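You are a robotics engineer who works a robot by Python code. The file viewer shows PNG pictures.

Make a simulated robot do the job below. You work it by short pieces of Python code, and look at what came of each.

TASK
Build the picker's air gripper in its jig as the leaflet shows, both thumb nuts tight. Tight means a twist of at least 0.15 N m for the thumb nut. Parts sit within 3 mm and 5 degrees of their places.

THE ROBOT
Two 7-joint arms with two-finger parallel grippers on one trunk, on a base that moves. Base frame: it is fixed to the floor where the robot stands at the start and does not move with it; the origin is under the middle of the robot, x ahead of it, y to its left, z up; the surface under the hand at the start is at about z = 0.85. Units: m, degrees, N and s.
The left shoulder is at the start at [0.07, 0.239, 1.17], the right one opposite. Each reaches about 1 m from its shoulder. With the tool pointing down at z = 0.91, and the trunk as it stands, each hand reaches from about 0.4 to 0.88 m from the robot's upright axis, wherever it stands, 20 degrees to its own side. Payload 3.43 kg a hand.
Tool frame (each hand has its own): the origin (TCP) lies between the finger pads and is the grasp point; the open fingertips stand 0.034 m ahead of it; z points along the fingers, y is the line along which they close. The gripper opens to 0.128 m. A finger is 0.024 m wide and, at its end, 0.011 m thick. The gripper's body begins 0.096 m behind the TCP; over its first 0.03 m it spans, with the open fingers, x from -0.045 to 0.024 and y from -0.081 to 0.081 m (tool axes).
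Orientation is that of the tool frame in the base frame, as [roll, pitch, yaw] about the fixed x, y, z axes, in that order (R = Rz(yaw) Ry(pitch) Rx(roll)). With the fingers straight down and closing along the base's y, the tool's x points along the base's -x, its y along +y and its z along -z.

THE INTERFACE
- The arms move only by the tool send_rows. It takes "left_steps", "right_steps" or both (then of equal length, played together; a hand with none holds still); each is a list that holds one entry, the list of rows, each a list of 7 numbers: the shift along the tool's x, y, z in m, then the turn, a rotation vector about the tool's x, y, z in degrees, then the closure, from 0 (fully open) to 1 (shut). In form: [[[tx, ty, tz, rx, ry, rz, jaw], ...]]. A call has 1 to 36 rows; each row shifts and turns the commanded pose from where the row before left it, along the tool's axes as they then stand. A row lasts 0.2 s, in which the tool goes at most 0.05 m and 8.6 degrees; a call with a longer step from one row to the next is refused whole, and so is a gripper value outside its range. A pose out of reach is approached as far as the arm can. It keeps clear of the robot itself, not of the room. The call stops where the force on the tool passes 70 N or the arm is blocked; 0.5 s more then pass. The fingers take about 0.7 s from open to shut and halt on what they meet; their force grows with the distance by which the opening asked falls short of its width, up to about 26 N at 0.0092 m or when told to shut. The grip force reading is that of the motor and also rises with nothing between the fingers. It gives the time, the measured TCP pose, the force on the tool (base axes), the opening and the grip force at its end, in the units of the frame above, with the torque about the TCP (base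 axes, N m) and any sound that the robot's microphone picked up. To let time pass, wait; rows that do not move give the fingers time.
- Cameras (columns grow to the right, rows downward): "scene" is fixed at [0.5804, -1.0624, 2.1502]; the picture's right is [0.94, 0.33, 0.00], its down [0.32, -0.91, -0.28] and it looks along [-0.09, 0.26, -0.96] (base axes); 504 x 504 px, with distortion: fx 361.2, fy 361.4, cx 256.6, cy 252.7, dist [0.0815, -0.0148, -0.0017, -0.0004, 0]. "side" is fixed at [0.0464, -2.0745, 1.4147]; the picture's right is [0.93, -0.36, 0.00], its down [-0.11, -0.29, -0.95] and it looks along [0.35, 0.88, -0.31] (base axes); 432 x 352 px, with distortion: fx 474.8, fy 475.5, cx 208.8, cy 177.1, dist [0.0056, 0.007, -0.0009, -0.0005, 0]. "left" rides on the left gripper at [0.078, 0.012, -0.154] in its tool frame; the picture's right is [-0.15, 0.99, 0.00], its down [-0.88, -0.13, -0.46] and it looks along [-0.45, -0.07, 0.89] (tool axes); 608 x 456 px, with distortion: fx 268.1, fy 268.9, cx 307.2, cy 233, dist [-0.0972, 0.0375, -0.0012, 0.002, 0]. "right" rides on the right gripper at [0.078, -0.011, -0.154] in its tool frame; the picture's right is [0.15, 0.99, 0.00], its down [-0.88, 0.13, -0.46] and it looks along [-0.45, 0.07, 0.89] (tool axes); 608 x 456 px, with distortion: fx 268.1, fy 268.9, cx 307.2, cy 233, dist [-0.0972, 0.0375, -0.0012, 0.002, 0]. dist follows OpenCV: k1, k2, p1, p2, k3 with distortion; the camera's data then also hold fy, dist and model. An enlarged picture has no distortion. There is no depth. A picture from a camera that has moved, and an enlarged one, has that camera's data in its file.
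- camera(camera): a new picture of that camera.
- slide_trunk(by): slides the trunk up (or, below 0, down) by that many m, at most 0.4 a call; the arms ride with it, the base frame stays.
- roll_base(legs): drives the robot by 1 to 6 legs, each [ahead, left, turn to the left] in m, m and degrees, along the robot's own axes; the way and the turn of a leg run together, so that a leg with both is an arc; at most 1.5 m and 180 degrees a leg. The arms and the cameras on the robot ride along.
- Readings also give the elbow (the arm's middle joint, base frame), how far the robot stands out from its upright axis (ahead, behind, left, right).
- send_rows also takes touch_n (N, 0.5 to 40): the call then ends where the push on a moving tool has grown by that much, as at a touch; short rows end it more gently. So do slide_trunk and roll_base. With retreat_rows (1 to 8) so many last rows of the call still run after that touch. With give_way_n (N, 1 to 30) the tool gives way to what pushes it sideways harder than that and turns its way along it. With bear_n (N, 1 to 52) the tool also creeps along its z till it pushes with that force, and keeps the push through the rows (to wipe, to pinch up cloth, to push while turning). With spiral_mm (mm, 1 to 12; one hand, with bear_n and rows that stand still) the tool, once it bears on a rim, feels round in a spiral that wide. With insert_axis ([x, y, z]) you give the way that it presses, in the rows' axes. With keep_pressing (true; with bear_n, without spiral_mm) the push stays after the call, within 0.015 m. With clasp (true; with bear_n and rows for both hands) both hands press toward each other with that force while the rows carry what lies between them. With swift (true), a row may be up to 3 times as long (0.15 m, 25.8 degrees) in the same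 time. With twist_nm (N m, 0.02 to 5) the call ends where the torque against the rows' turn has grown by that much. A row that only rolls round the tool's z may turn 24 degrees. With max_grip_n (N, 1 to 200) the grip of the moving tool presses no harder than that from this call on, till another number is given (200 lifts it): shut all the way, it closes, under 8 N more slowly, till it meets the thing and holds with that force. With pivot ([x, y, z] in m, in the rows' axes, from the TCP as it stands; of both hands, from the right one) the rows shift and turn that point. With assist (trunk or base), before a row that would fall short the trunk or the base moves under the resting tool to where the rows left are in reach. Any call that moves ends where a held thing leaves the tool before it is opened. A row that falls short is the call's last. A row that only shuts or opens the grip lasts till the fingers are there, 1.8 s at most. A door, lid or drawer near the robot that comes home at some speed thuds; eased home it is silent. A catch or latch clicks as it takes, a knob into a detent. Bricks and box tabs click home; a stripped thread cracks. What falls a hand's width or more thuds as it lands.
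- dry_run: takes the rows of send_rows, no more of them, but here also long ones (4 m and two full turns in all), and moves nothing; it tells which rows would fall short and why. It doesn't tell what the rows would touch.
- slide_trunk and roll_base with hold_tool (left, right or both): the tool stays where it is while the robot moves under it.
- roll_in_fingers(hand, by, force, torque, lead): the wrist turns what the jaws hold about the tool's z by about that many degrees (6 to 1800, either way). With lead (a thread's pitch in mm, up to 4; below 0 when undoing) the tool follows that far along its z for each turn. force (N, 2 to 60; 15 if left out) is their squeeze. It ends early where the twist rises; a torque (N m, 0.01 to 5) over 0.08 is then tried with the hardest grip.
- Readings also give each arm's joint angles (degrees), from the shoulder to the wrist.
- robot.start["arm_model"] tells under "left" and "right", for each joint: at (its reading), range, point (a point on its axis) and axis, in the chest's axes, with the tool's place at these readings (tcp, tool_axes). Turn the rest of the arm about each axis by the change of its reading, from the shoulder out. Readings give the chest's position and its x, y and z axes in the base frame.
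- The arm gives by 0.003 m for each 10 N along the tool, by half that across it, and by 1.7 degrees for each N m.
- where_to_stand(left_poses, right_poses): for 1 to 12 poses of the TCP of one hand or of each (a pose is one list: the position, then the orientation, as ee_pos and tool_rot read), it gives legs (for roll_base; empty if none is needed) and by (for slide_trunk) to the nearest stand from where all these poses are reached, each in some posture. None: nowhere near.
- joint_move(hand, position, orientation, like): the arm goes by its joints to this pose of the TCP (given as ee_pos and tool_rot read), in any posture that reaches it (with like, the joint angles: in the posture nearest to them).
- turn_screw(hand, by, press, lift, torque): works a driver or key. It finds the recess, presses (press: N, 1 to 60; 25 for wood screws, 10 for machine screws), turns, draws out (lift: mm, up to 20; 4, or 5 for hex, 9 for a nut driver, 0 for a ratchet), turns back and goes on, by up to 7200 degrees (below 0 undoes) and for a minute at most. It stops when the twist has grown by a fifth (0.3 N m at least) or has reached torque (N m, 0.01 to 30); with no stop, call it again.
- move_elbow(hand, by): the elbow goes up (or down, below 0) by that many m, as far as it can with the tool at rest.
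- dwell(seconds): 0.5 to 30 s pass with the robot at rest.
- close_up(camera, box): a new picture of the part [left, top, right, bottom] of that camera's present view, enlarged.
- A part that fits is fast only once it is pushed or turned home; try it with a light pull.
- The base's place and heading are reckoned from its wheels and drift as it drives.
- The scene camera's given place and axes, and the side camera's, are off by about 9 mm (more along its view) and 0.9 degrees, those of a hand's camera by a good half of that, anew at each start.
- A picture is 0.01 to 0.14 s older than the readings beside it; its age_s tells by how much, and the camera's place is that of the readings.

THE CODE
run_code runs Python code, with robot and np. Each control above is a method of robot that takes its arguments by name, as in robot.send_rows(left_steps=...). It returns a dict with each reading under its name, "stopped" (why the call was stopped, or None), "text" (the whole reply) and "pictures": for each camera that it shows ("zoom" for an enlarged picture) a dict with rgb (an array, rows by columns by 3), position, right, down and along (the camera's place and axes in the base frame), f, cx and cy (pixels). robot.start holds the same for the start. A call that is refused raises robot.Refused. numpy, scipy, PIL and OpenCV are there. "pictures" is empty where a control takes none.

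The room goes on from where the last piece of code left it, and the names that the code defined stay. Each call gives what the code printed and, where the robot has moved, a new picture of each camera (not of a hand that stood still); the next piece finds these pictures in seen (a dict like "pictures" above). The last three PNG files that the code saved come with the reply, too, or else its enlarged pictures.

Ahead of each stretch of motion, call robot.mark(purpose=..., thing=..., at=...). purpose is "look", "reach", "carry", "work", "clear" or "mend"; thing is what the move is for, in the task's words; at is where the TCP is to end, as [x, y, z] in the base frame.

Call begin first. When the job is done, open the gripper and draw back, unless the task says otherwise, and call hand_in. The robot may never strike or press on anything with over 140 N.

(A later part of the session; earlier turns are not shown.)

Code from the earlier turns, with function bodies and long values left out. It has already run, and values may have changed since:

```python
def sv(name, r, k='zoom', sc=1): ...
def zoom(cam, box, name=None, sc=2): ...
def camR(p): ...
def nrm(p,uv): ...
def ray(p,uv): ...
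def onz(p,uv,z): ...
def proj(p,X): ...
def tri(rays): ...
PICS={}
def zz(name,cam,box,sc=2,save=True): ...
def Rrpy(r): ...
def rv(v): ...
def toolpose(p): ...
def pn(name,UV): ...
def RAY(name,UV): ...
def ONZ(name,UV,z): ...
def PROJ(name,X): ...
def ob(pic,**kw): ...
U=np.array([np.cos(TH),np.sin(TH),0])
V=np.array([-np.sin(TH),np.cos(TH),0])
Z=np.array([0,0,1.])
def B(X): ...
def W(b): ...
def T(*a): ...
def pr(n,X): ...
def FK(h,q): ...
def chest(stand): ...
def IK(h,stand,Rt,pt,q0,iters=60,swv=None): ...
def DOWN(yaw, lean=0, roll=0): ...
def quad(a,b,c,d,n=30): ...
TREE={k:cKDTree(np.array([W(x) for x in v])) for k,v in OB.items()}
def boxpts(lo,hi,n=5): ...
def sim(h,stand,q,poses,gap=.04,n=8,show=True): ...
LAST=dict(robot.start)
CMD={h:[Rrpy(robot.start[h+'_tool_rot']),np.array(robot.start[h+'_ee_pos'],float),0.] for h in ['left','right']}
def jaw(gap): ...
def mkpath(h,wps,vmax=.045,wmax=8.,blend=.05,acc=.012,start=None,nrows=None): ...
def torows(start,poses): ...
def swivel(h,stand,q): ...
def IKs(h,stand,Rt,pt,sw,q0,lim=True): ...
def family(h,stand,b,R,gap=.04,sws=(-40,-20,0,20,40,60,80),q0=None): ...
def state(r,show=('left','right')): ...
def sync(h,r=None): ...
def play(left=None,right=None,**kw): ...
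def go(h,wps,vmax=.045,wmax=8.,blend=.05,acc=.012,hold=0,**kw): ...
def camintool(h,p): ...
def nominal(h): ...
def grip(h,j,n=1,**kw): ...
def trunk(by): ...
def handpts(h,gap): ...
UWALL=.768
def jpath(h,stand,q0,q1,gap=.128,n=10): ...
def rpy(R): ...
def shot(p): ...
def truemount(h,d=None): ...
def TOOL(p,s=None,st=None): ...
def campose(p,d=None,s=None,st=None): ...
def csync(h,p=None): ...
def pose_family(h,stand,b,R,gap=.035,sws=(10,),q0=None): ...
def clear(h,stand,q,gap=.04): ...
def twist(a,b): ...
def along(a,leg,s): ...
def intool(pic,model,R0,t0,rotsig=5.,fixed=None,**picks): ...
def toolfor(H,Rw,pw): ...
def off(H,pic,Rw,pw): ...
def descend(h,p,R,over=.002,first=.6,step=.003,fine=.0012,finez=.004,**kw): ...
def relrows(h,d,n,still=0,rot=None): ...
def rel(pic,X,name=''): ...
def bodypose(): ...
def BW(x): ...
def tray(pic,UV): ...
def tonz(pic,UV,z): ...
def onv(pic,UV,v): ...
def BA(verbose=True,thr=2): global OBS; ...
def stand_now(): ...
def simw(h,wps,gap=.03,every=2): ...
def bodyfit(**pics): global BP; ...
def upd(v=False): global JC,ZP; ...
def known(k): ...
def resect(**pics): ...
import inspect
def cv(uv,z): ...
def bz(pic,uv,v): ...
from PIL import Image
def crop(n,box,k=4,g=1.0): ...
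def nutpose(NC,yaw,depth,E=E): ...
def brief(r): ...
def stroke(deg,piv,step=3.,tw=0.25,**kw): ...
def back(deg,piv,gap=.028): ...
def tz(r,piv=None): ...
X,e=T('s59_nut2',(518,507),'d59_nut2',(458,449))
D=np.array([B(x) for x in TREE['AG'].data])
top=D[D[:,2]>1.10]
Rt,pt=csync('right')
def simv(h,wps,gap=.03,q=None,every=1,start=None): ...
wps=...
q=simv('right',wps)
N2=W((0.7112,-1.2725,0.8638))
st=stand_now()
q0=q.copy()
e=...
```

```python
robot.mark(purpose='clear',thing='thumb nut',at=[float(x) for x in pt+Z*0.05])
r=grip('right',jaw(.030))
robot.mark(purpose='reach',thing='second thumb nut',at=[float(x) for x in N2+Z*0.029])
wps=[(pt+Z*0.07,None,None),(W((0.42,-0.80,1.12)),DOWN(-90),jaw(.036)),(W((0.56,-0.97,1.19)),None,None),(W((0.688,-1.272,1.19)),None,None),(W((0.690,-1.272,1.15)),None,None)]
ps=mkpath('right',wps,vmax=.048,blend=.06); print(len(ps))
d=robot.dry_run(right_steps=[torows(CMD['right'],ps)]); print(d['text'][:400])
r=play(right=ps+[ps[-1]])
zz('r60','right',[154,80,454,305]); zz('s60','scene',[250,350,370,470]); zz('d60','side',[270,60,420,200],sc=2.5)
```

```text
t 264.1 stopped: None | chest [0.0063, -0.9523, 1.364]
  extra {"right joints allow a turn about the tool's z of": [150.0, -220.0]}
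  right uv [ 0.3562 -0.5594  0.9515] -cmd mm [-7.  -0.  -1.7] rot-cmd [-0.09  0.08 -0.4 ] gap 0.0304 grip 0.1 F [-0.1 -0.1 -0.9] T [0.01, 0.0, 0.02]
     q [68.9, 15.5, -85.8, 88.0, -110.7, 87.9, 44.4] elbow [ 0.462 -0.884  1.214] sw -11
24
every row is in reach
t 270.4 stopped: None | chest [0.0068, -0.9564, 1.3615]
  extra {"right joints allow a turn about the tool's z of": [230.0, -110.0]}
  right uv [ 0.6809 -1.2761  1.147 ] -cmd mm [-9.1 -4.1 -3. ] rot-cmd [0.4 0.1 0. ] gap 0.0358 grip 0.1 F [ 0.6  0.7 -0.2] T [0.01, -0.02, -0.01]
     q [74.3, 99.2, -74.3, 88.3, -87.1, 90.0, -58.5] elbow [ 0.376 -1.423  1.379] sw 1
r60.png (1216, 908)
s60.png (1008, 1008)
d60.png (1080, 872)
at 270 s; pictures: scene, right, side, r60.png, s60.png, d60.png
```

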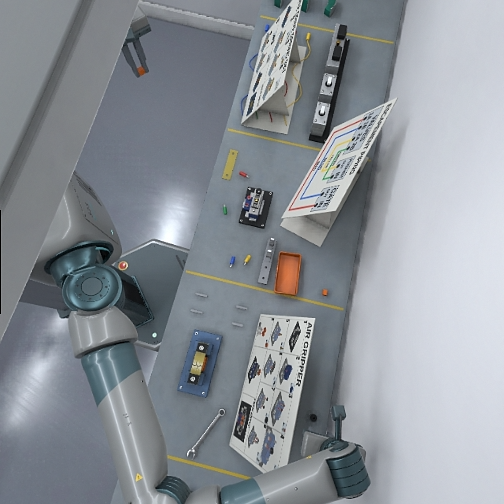

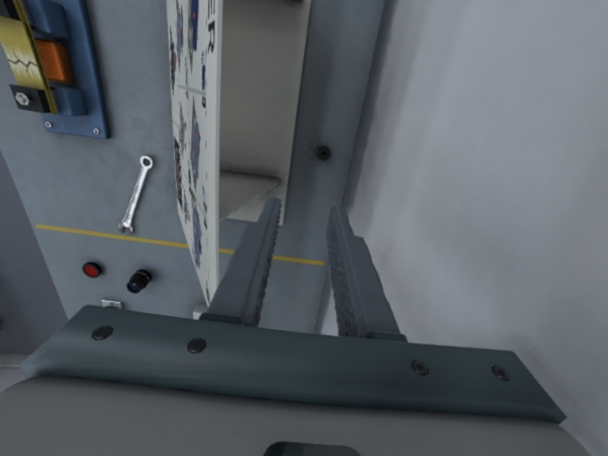

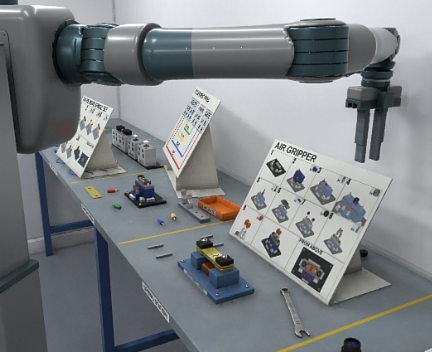

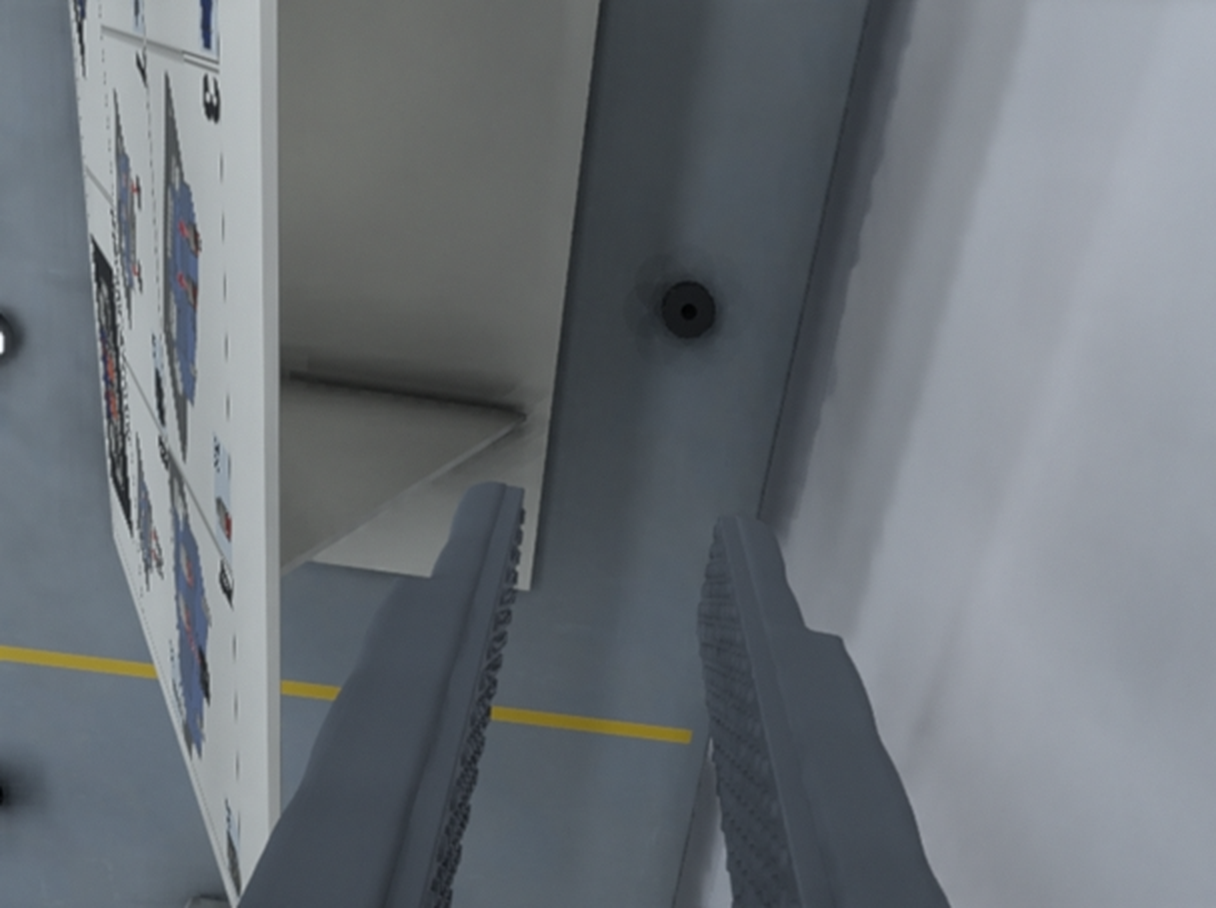

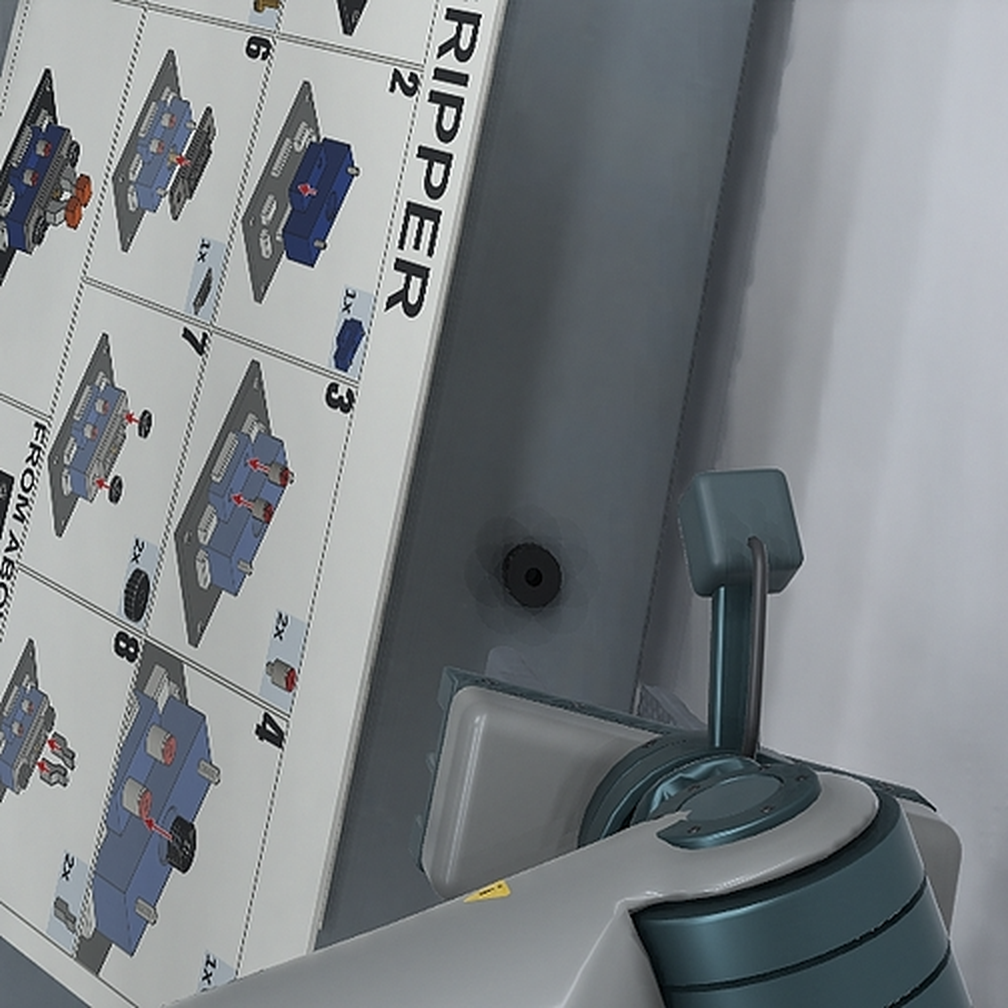

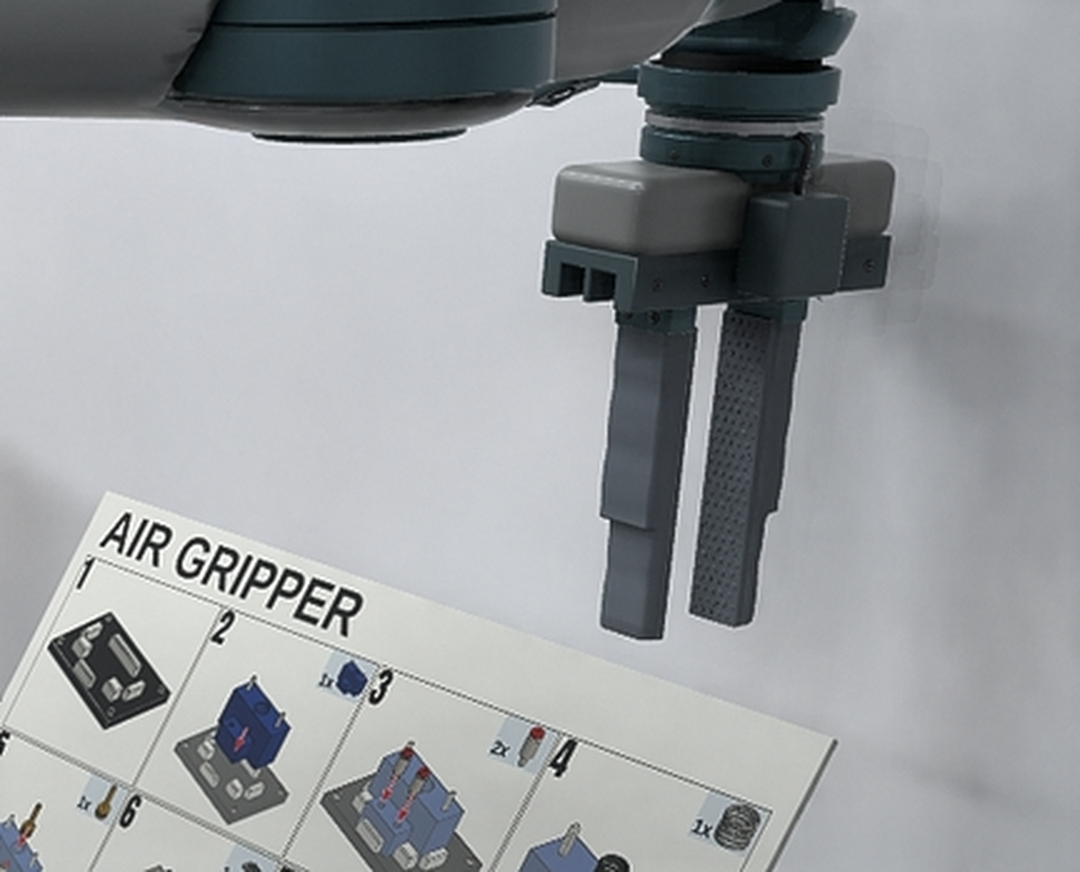

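```python
Rt,pt=TOOL('r60'); print('tool',B(pt))
print('nut',B(ONZ('r60',(688,311),.8638)),'edge',B(ONZ('r60',(806,290),.85)),'band',B(ONZ('r60',(852,290),.85)),'base plate',B(ONZ('r60',(566,300),.854)))
for uv in [(277,20),(279,300),(280,700)]:
    print([B(ONZ('r60',uv,z)).round(4) for z in (1.10,1.11)])
# board's top back edge by scene + hand rays
for y in (100,300,500):
    o,d=RAY('r60',(278,y)); best=None
    for z in np.arange(1.08,1.13,.0005):
        Xb=o+d*(z-o[2])/d[2]; uv=PROJ('s60',Xb); 
        a,b=np.array([503,0.]),np.array([316,945.]); n=np.array([-(b-a)[1],(b-a)[0]]); n/=np.linalg.norm(n); e=abs((uv-a)@n)
        if best is None or e<best[0]: best=(e,B(Xb))
    print(best)
print('tips side',PROJ('d60',pt+Rt@np.array([[0,.018,.034],[0,-.018,.034]]).T.T[0]),PROJ('d60',pt+Rt@np.array([-.012,-.018,.034])),PROJ('d60',pt+Rt@np.array([-.012,.018,.034])),PROJ('d60',pt+Rt@np.array([-.024,.063,-.096])))
```

```text
tool [ 0.6838 -1.2769  1.1455]
nut [ 0.7111 -1.2716  0.8638] edge [ 0.7595 -1.2585  0.85  ] band [ 0.7785 -1.2558  0.85  ] base plate [ 0.6611 -1.2761  0.854 ]
[array([ 0.6162, -1.194 ,  1.1   ]), array([ 0.6192, -1.1941,  1.11  ])]
[array([ 0.6162, -1.2391,  1.1   ]), array([ 0.6191, -1.2369,  1.11  ])]
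[array([ 0.6157, -1.3263,  1.1   ]), array([ 0.6187, -1.3197,  1.11  ])]
(np.float64(0.20166808201603834), array([ 0.621, -1.205,  1.116]))
(np.float64(0.17277799198613564), array([ 0.6209, -1.2355,  1.1165]))
(np.float64(0.005740926344257299), array([ 0.6207, -1.2715,  1.117 ]))
tips side [710.4019 617.0325] [664.5736 636.2374] [733.9448 624.5099] [884.4441 282.8025]
at 270 s; pictures: none, as the robot has not moved
```

```python
import cv2
zz('wS','scene',[335,240,455,400],save=False); zz('wD','side',[235,85,345,175],sc=2.5,save=False); zz('wR','right',[360,0,560,200],save=False)
def rect(n,u,vr,zr,res=.002):
    p=PICS[n]; vs=np.arange(vr[0],vr[1],res); zs=np.arange(zr[1],zr[0],-res); VV,ZZ=np.meshgrid(vs,zs)
    X=u*U+VV[...,None]*V+ZZ[...,None]*Z; uv=(PROJ(n,X.reshape(-1,3))+.5)/p['sc']-.5
    g=cv2.GaussianBlur(p['rgb'].astype('float32').mean(2),(0,0),1.2)
    return cv2.remap(g,uv[:,0].reshape(VV.shape).astype('float32'),uv[:,1].reshape(VV.shape).astype('float32'),cv2.INTER_LINEAR,borderValue=np.nan)
vr,zr=(-1.25,-0.75),(0.88,1.30)
ims=[rect(n,.768,vr,zr) for n in ('wS','wD','wR')]
def hp(a):
    m=np.isfinite(a).astype('float32'); b=np.nan_to_num(a); f=lambda s: cv2.GaussianBlur(b,(0,0),s)/np.maximum(cv2.GaussianBlur(m,(0,0),s),1e-3)
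    return np.where(m>0,f(1.5)-f(10),np.nan)
Image.fromarray(np.hstack([np.clip(128+25*np.nan_to_num(hp(a)),0,255).astype('uint8') for a in ims])).resize((1500,420)).save('wall.png')
```

```text
at 270 s; pictures: wall.png
```

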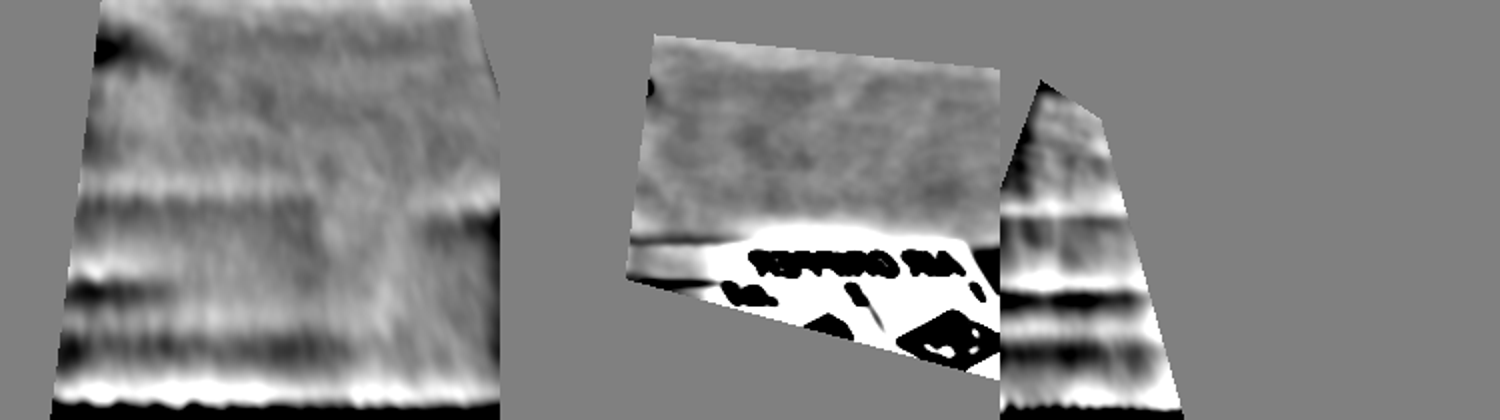

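```python
zz('wD','side',[225,110,305,190],sc=2.5,save=False)
for u in (.768,.774,.780,.786):
    out=[]
    for n,vr in (('wS',(-1.15,-1.05)),('wD',(-1.07,-1.045)),('wD',(-0.80,-0.76)),('wS',(-0.80,-0.76)),('wR',(-1.23,-1.15))):
        a=rect(n,u,vr,(1.02,1.14),res=.001); pr_=np.nanmean(a,1); g=-np.gradient(cv2.GaussianBlur(pr_[:,None],(0,0),3)[:,0]); g=np.nan_to_num(g); out.append(round(1.14-.001*np.argmax(g),3))
    print(u,out)
ims=[rect(n,.779,(-1.25,-.7),(.88,1.2)) for n in ('wS','wD','wR')]
Image.fromarray(np.hstack([np.clip(128+25*np.nan_to_num(hp(a)),0,255).astype('uint8') for a in ims])).resize((1650,320)).save('wall.png')
```

```text
code130:5: RuntimeWarning: Mean of empty slice
  a=rect(n,u,vr,(1.02,1.14),res=.001); pr_=np.nanmean(a,1); g=-np.gradient(cv2.GaussianBlur(pr_[:,None],(0,0),3)[:,0]); g=np.nan_to_num(g); out.append(round(1.14-.001*np.argmax(g),3))
0.768 [np.float64(1.027), np.float64(1.14), np.float64(1.037), np.float64(1.087), np.float64(1.083)]
0.774 [np.float64(1.083), np.float64(1.14), np.float64(1.033), np.float64(1.066), np.float64(1.069)]
0.78 [np.float64(1.062), np.float64(1.14), np.float64(1.03), np.float64(1.045), np.float64(1.055)]
0.786 [np.float64(1.041), np.float64(1.14), np.float64(1.04), np.float64(1.027), np.float64(1.042)]
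at 270 s; pictures: wall.png
```

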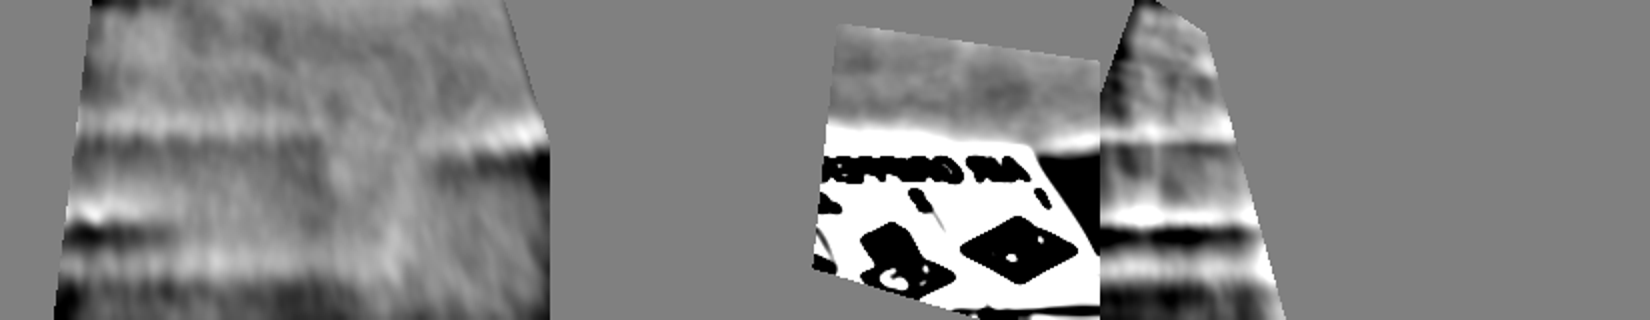

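```python
from scipy.spatial import cKDTree
UWALL=0.779
line=np.array([W((0.621,v,1.117)) for v in np.arange(-1.414,-0.99,.004)])
TREE['AG']=cKDTree(np.vstack([TREE['AG'].data,line]))
N2=W((0.7113,-1.2717,0.8638))
st=stand_now(); q0=np.array(LAST['right_joint angles'])
Rc,pc=chest(st); R0,p0,P0,_=FK('right',q0); print('model tcp',B(Rc@p0+pc),'elbow',B(Rc@P0[3]+pc),'wrist',B(Rc@P0[5]+pc))
for lean in (0,2):
  for sw in (0,15,30,45):
    R=DOWN(-90,lean); p=N2-R@np.array([0,0,.029])
    qq,e=IKs('right',st,R,p,sw,q0); c,el=clear('right',st,qq,.03)
    qh,eh=IKs('right',st,Rt,pt,sw,q0)
    print(lean,sw,'e%.3f'%e,qq.round(0),el.round(2),c,'| hover elbow z',clear('right',st,qh)[1][2].round(3),qh.round(0))
zz('d60b','side',[290,10,410,110],sc=2.5)
```

```text
model tcp [ 0.6807 -1.2747  1.1501] elbow [ 0.3751 -1.4237  1.3819] wrist [ 0.6798 -1.2769  1.3861]
0 0 e0.000 [  -4.   72.   -6.   70. -103.   74.  -67.] [ 0.4  -1.37  1.23] {'fore-AG': -0.003, 'hand-wall': 0.005, 'wrist-wall': 0.027} | hover elbow z 1.374 [ 81.  99. -80.  87. -88.  91. -59.]
0 15 e0.000 [  5.  79. -28.  70. -92.  65. -65.] [ 0.42 -1.37  1.27] {'hand-wall': 0.005, 'fore-AG': 0.01, 'wrist-wall': 0.027} | hover elbow z 1.435 [ 36. 103. -48.  87. -78.  80. -60.]
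0 30 e0.000 [ 50.  84. -86.  70. -80.  55. -66.] [ 0.44 -1.36  1.32] {'hand-wall': 0.005, 'fore-AG': 0.02, 'wrist-wall': 0.027} | hover elbow z 1.492 [ 14. 110. -38.  87. -68.  69. -64.]
0 45 e0.001 [  99.   80. -147.   69.  -67.   47.  -69.] [ 0.46 -1.33  1.35] {'hand-wall': 0.004, 'wrist-wall': 0.027, 'fore-AG': 0.029} | hover elbow z 1.54 [ -1. 117. -37.  87. -55.  59. -70.]
2 0 e0.000 [  -9.   72.   -2.   72. -105.   73.  -65.] [ 0.4  -1.38  1.23] {'fore-AG': -0.004, 'hand-wall': 0.009, 'wrist-wall': 0.036} | hover elbow z 1.374 [ 81.  99. -80.  87. -88.  91. -59.]
2 15 e0.000 [ -2.  80. -21.  72. -94.  63. -63.] [ 0.42 -1.38  1.27] {'fore-AG': 0.006, 'hand-wall': 0.009, 'wrist-wall': 0.036} | hover elbow z 1.435 [ 36. 103. -48.  87. -78.  80. -60.]
2 30 e0.000 [ 44.  85. -81.  72. -82.  53. -64.] [ 0.44 -1.36  1.32] {'hand-wall': 0.009, 'fore-AG': 0.017, 'wrist-wall': 0.036} | hover elbow z 1.492 [ 14. 110. -38.  87. -68.  69. -64.]
2 45 e0.003 [ 100.   82. -147.   71.  -70.   45.  -67.] [ 0.46 -1.34  1.35] {'hand-wall': 0.008, 'fore-AG': 0.023, 'wrist-wall': 0.035} | hover elbow z 1.54 [ -1. 117. -37.  87. -55.  59. -70.]
d60b.png (1080, 872)
at 270 s; pictures: d60b.png
```

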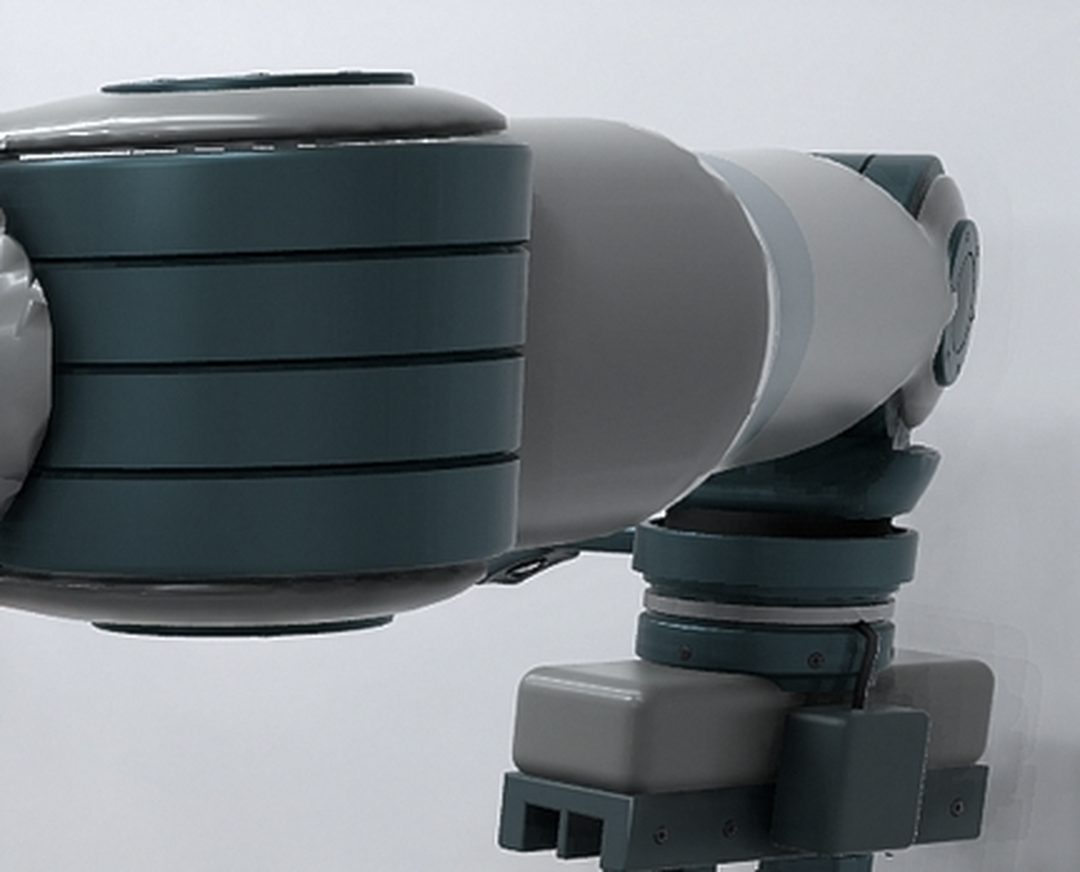

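```python
Rt,pt=csync('right','r60')
wps=[(W((0.699,-1.2717,1.09)),DOWN(-90),None),(W((0.700,-1.2717,0.95)),None,None)]
r=go('right',wps,vmax=.028,acc=.007,hold=1)
st=stand_now(); print(clear('right',st,np.array(LAST['right_joint angles']),.036))
zz('r61','right',[154,80,454,305]); zz('d61','side',[290,110,420,290],sc=2.5)
```

```text
t 273.1 stopped: None | chest [0.007, -0.9563, 1.3615]
  extra {"right joints allow a turn about the tool's z of": [230.0, -110.0]}
  right uv [ 0.695  -1.272   0.9509] -cmd mm [-5.  -0.3  0.9] rot-cmd [-0.1  0.2 -0.2] gap 0.0358 grip 0.1 F [-0.8  0.2  0.1] T [0.0, -0.03, -0.01]
     q [59.0, 90.6, -88.6, 79.3, -83.6, 61.1, -60.9] elbow [ 0.417 -1.387  1.345] sw 25
({'hand-AG': 0.019, 'hand-wall': 0.02, 'wrist-wall': 0.042}, array([ 0.4194, -1.3854,  1.3497]))
r61.png (1216, 908)
d61.png (1080, 872)
at 273 s; pictures: scene, right, side, r61.png, d61.png
```

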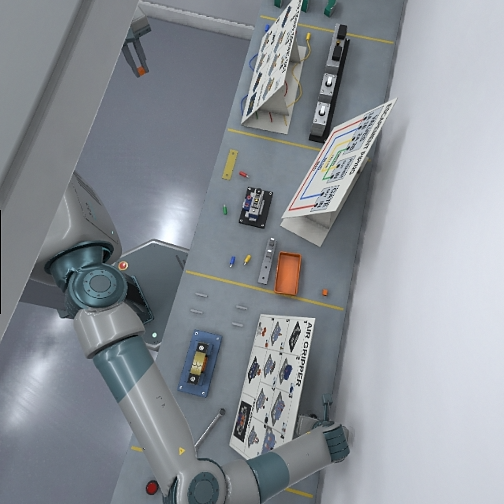

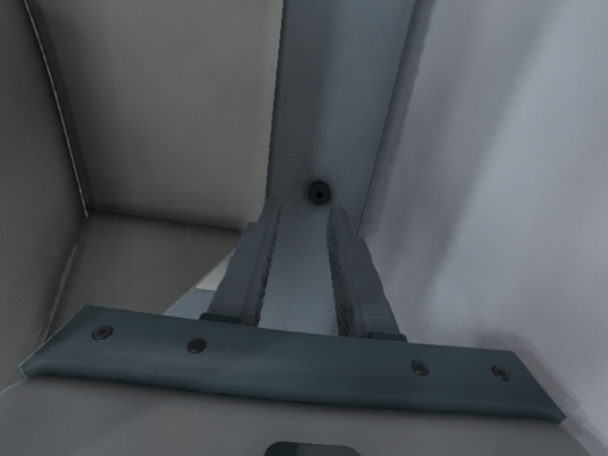

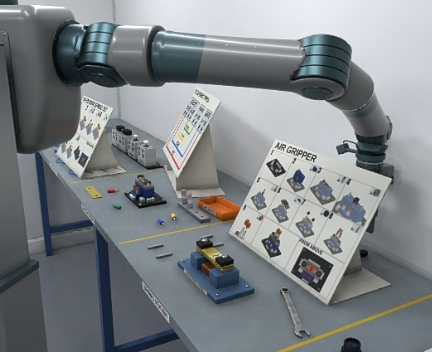

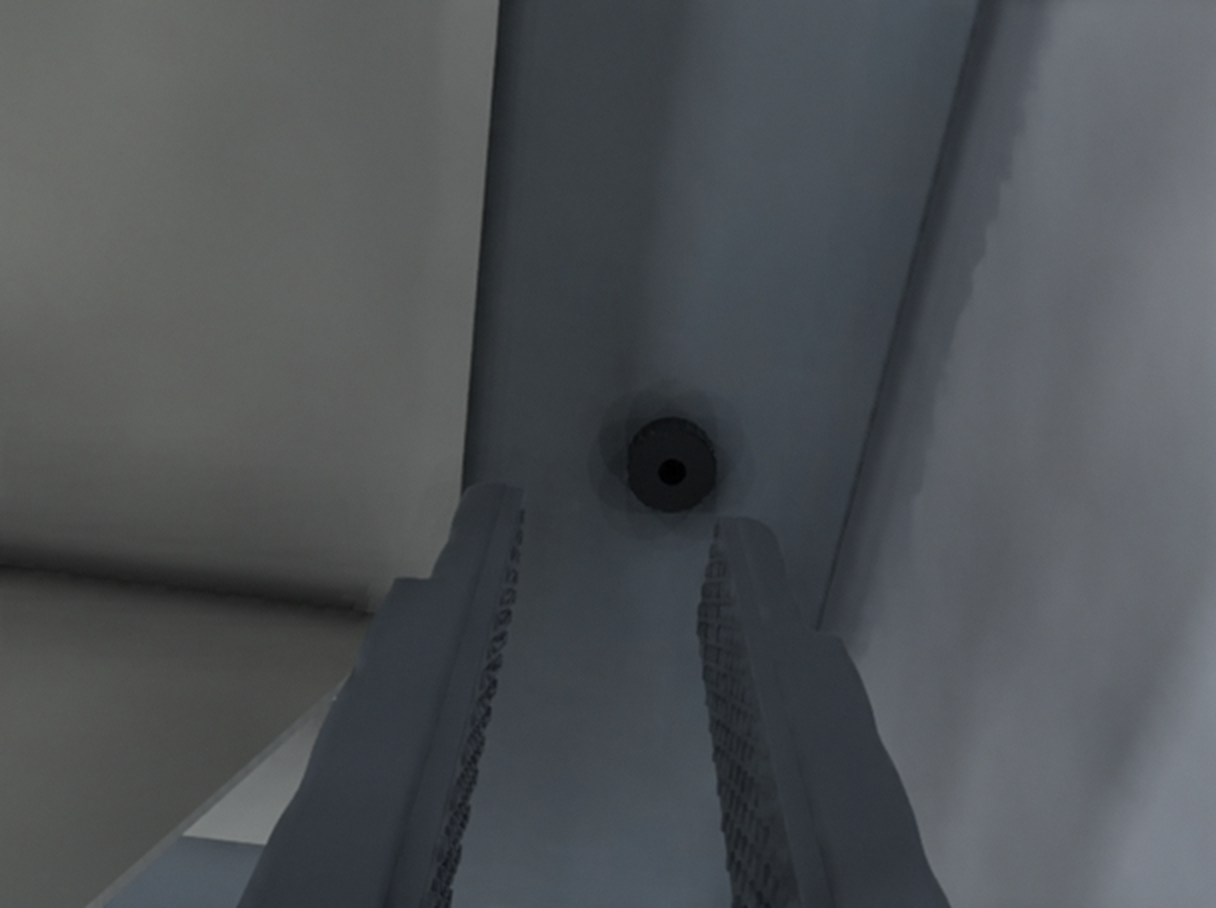

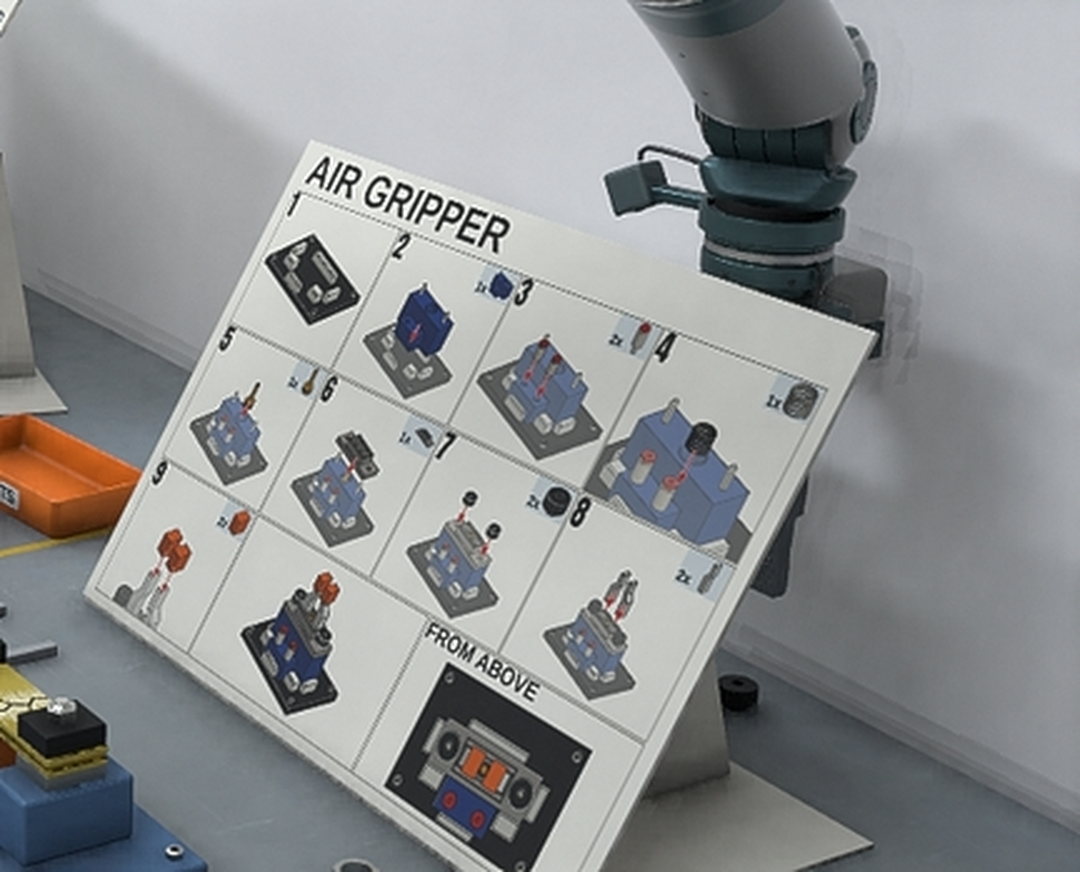

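```python
Rt,pt=csync('right','r61'); Xn=ONZ('r61',(672,471),.8638); print(B(pt),B(Xn))
Rg=DOWN(-90,1.0); pg=Xn-W((0.0005,0,0))-Rg@np.array([0,0,.030])
simv('right',[(pg+Z*0.02,Rg,None),(pg,None,None)],every=10)
r=go('right',[(pg+Z*0.014,Rg,None)],vmax=.018,acc=.006)
r=play(right=relrows('right',-Z*0.014,4,still=1),touch_n=6)
st=stand_now(); print(clear('right',st,np.array(LAST['right_joint angles']),.036))
zz('r62_nut','right',[240,150,360,240]); zz('d62_nut','side',[351,236,381,260],sc=2.5); zz('d62','side',[320,110,420,200],sc=2.5)
```

```text
[ 0.699  -1.2732  0.9512] [ 0.7122 -1.2722  0.8638]
0 [ 0.701 -1.273  0.946] e0.000 [ 0.42 -1.38  1.34] {'hand-wall': 0.015, 'hand-AG': 0.028, 'wrist-wall': 0.037}
[ 55.  85. -92.  71. -80.  54. -65.] {'hand-wall': 0.006, 'fore-AG': 0.02, 'wrist-wall': 0.031}
t 274.6 stopped: None | chest [0.0062, -0.9561, 1.3656]
  extra {"right joints allow a turn about the tool's z of": [230.0, -100.0]}
  right uv [ 0.7065 -1.2679  0.9064] -cmd mm [-4.7  4.2 -1.4] rot-cmd [-0.2  0.2  0.3] gap 0.0358 grip 0.0 F [-0.3  0.   0.5] T [-0.01, 0.03, 0.04]
     q [57.8, 85.8, -93.4, 73.1, -81.4, 54.7, -63.6] elbow [ 0.435 -1.366  1.33 ] sw 30
t 275.9 stopped: None | chest [0.0062, -0.9562, 1.3656]
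  extra {"right joints allow a turn about the tool's z of": [230.0, -100.0]}
  right uv [ 0.7073 -1.2689  0.8932] -cmd mm [-3.9  3.2 -0.6] rot-cmd [-0.2  0.2  0.3] gap 0.0358 grip 0.1 F [ 0.8  0.4 -0.4] T [0.01, 0.0, 0.02]
     q [56.5, 84.9, -93.8, 72.0, -80.8, 53.1, -63.9] elbow [ 0.44  -1.361  1.324] sw 32
({'hand-wall': 0.01, 'fore-AG': 0.023, 'wrist-wall': 0.035}, array([ 0.4401, -1.3595,  1.3269]))
r62_nut.png (1216, 908)
d62_nut.png (1080, 872)
d62.png (1080, 872)
at 276 s; pictures: scene, right, side, r62_nut.png, d62_nut.png, d62.png
```

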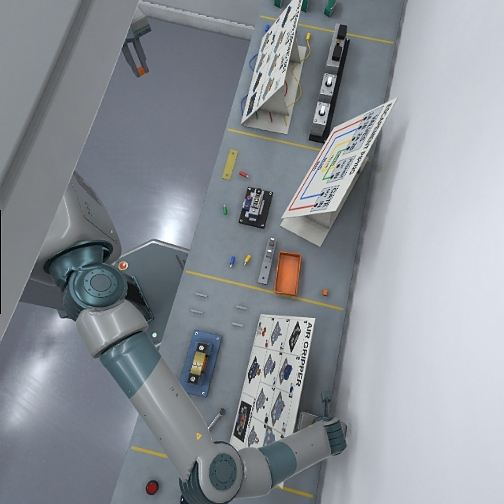

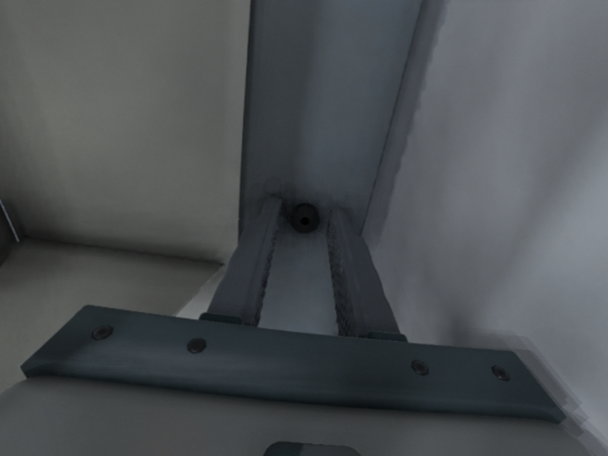

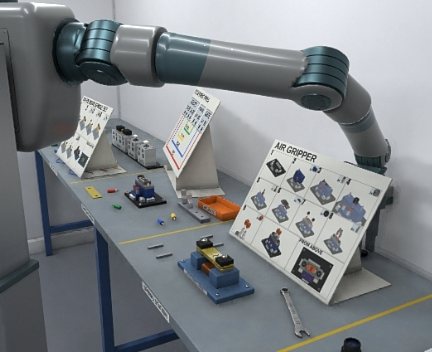

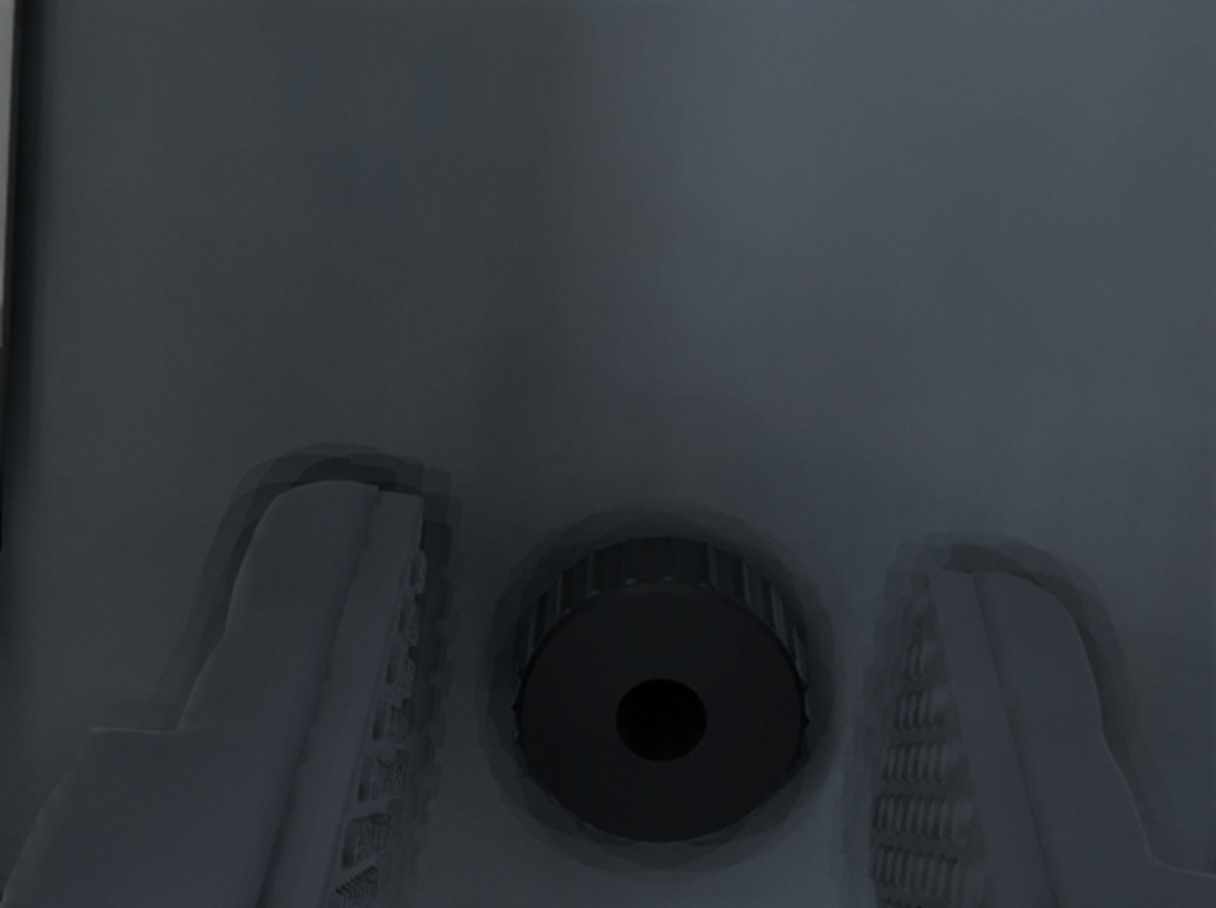

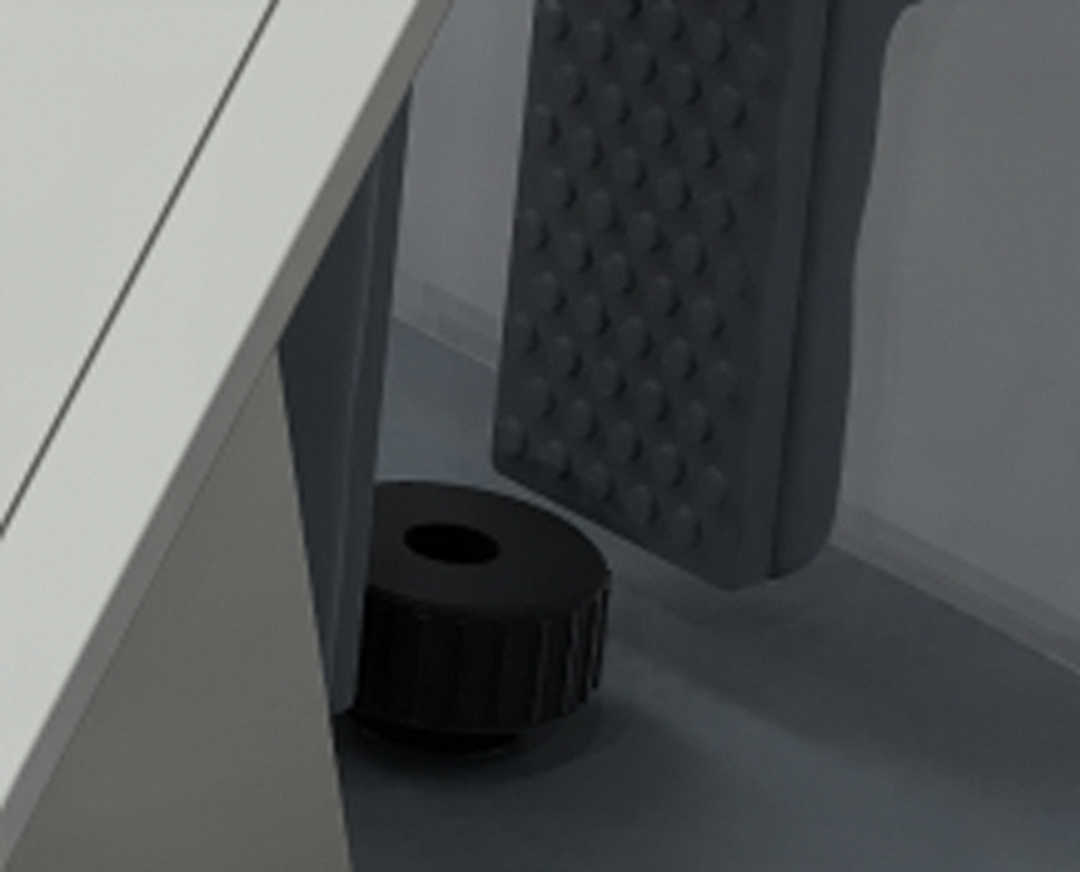

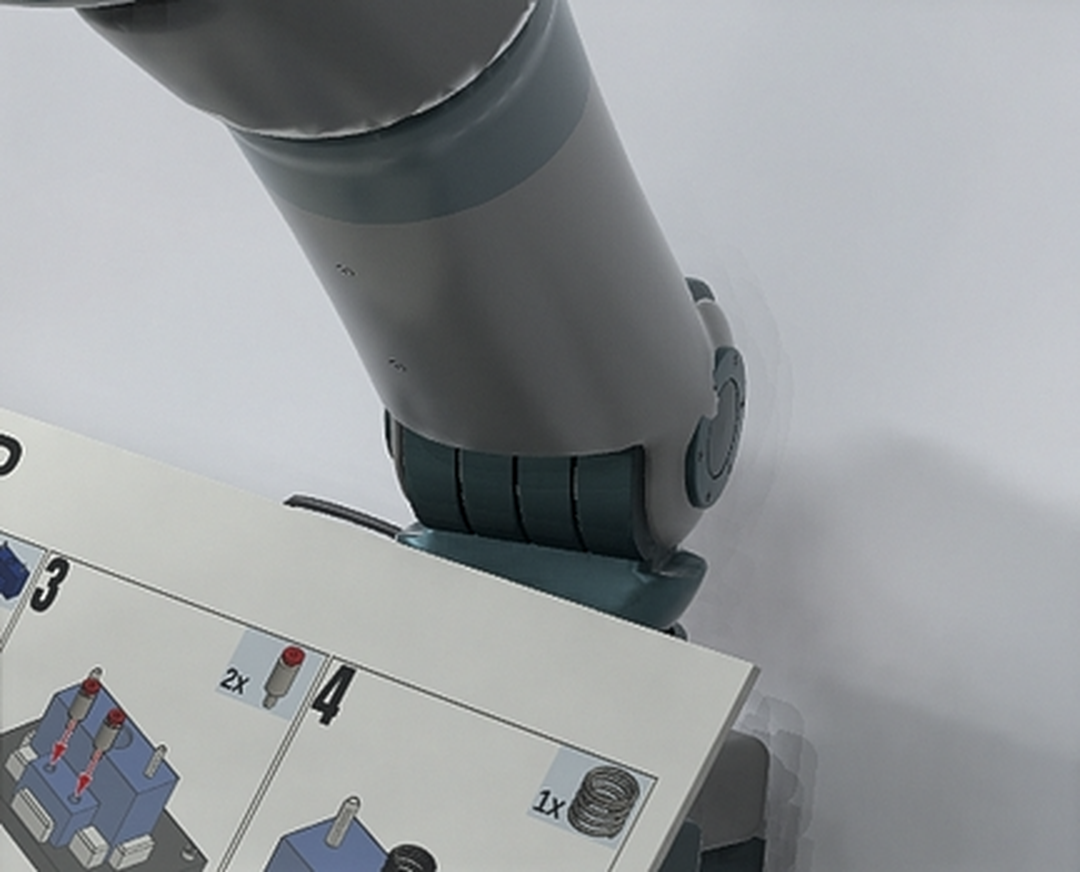

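```python
def onu(pic,UV,u):
    o,d=RAY(pic,UV); return o+d*(u-o@U)/(d@U)
nt=ONZ('d62_nut',(452,544),.8638); print('nut side',B(nt))
a=onu('d62_nut',(497,470),nt@U+.0173); b=onu('d62_nut',(735,589),nt@U+.0173); print(B(a-nt)*1000,B(b-nt)*1000)
for z in (.029,.030,.031):
    p1,p2=tonz('r62_nut',(514,712),z+.0007),tonz('r62_nut',(809,716),z+.0007)
    print(z,(tonz('r62_nut',(661,720),z)*1000).round(2),np.linalg.norm(p1-p2).round(5))
print(B(TOOL('r62_nut')[1]))
```

```text
nut side [ 0.7076 -1.2755  0.8638]
[17.3    12.3131 -3.4376] [ 17.3    -10.5469  -2.9733]
0.029 [-0.99  0.74 29.  ] 0.02184
0.03 [-1.46  0.8  30.  ] 0.02196
0.031 [-1.92  0.86 31.  ] 0.02208
[ 0.7103 -1.2704  0.8928]
at 276 s; pictures: none, as the robot has not moved
```

```python
r=play(right=relrows('right',W((0.0004,-0.0015,-0.0004)),1,still=1))
r=grip('right',1.0,max_grip_n=6)
zz('r63_nut','right',[240,150,360,240]); zz('d63_nut','side',[351,236,381,260],sc=2.5)
```

```text
t 276.5 stopped: None | chest [0.0062, -0.9562, 1.3656]
  extra {"right joints allow a turn about the tool's z of": [230.0, -100.0]}
  right uv [ 0.707  -1.2707  0.8939] -cmd mm [-4.6  3.   0.5] rot-cmd [-0.2  0.2  0.3] gap 0.0358 grip 0.0 F [ 0.7  0.1 -0.3] T [0.03, -0.01, 0.02]
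     q [56.4, 84.8, -93.8, 71.7, -80.5, 53.0, -64.3] elbow [ 0.44  -1.361  1.324] sw 32
t 278.0 stopped: None | chest [0.0063, -0.9562, 1.3656]
  extra {"right joints allow a turn about the tool's z of": [230.0, -100.0]}
  right uv [ 0.7074 -1.2712  0.8942] -cmd mm [-4.2  2.4  0.8] rot-cmd [-0.1  0.1  0.3] gap 0.021 grip 7.1 F [-0.7  0.2 -0.2] T [0.01, 0.0, -0.01]
     q [56.3, 84.9, -93.8, 71.7, -80.4, 52.9, -64.4] elbow [ 0.437 -1.361  1.325] sw 32
r63_nut.png (1216, 908)
d63_nut.png (1080, 872)
at 278 s; pictures: scene, right, side, r63_nut.png, d63_nut.png
```

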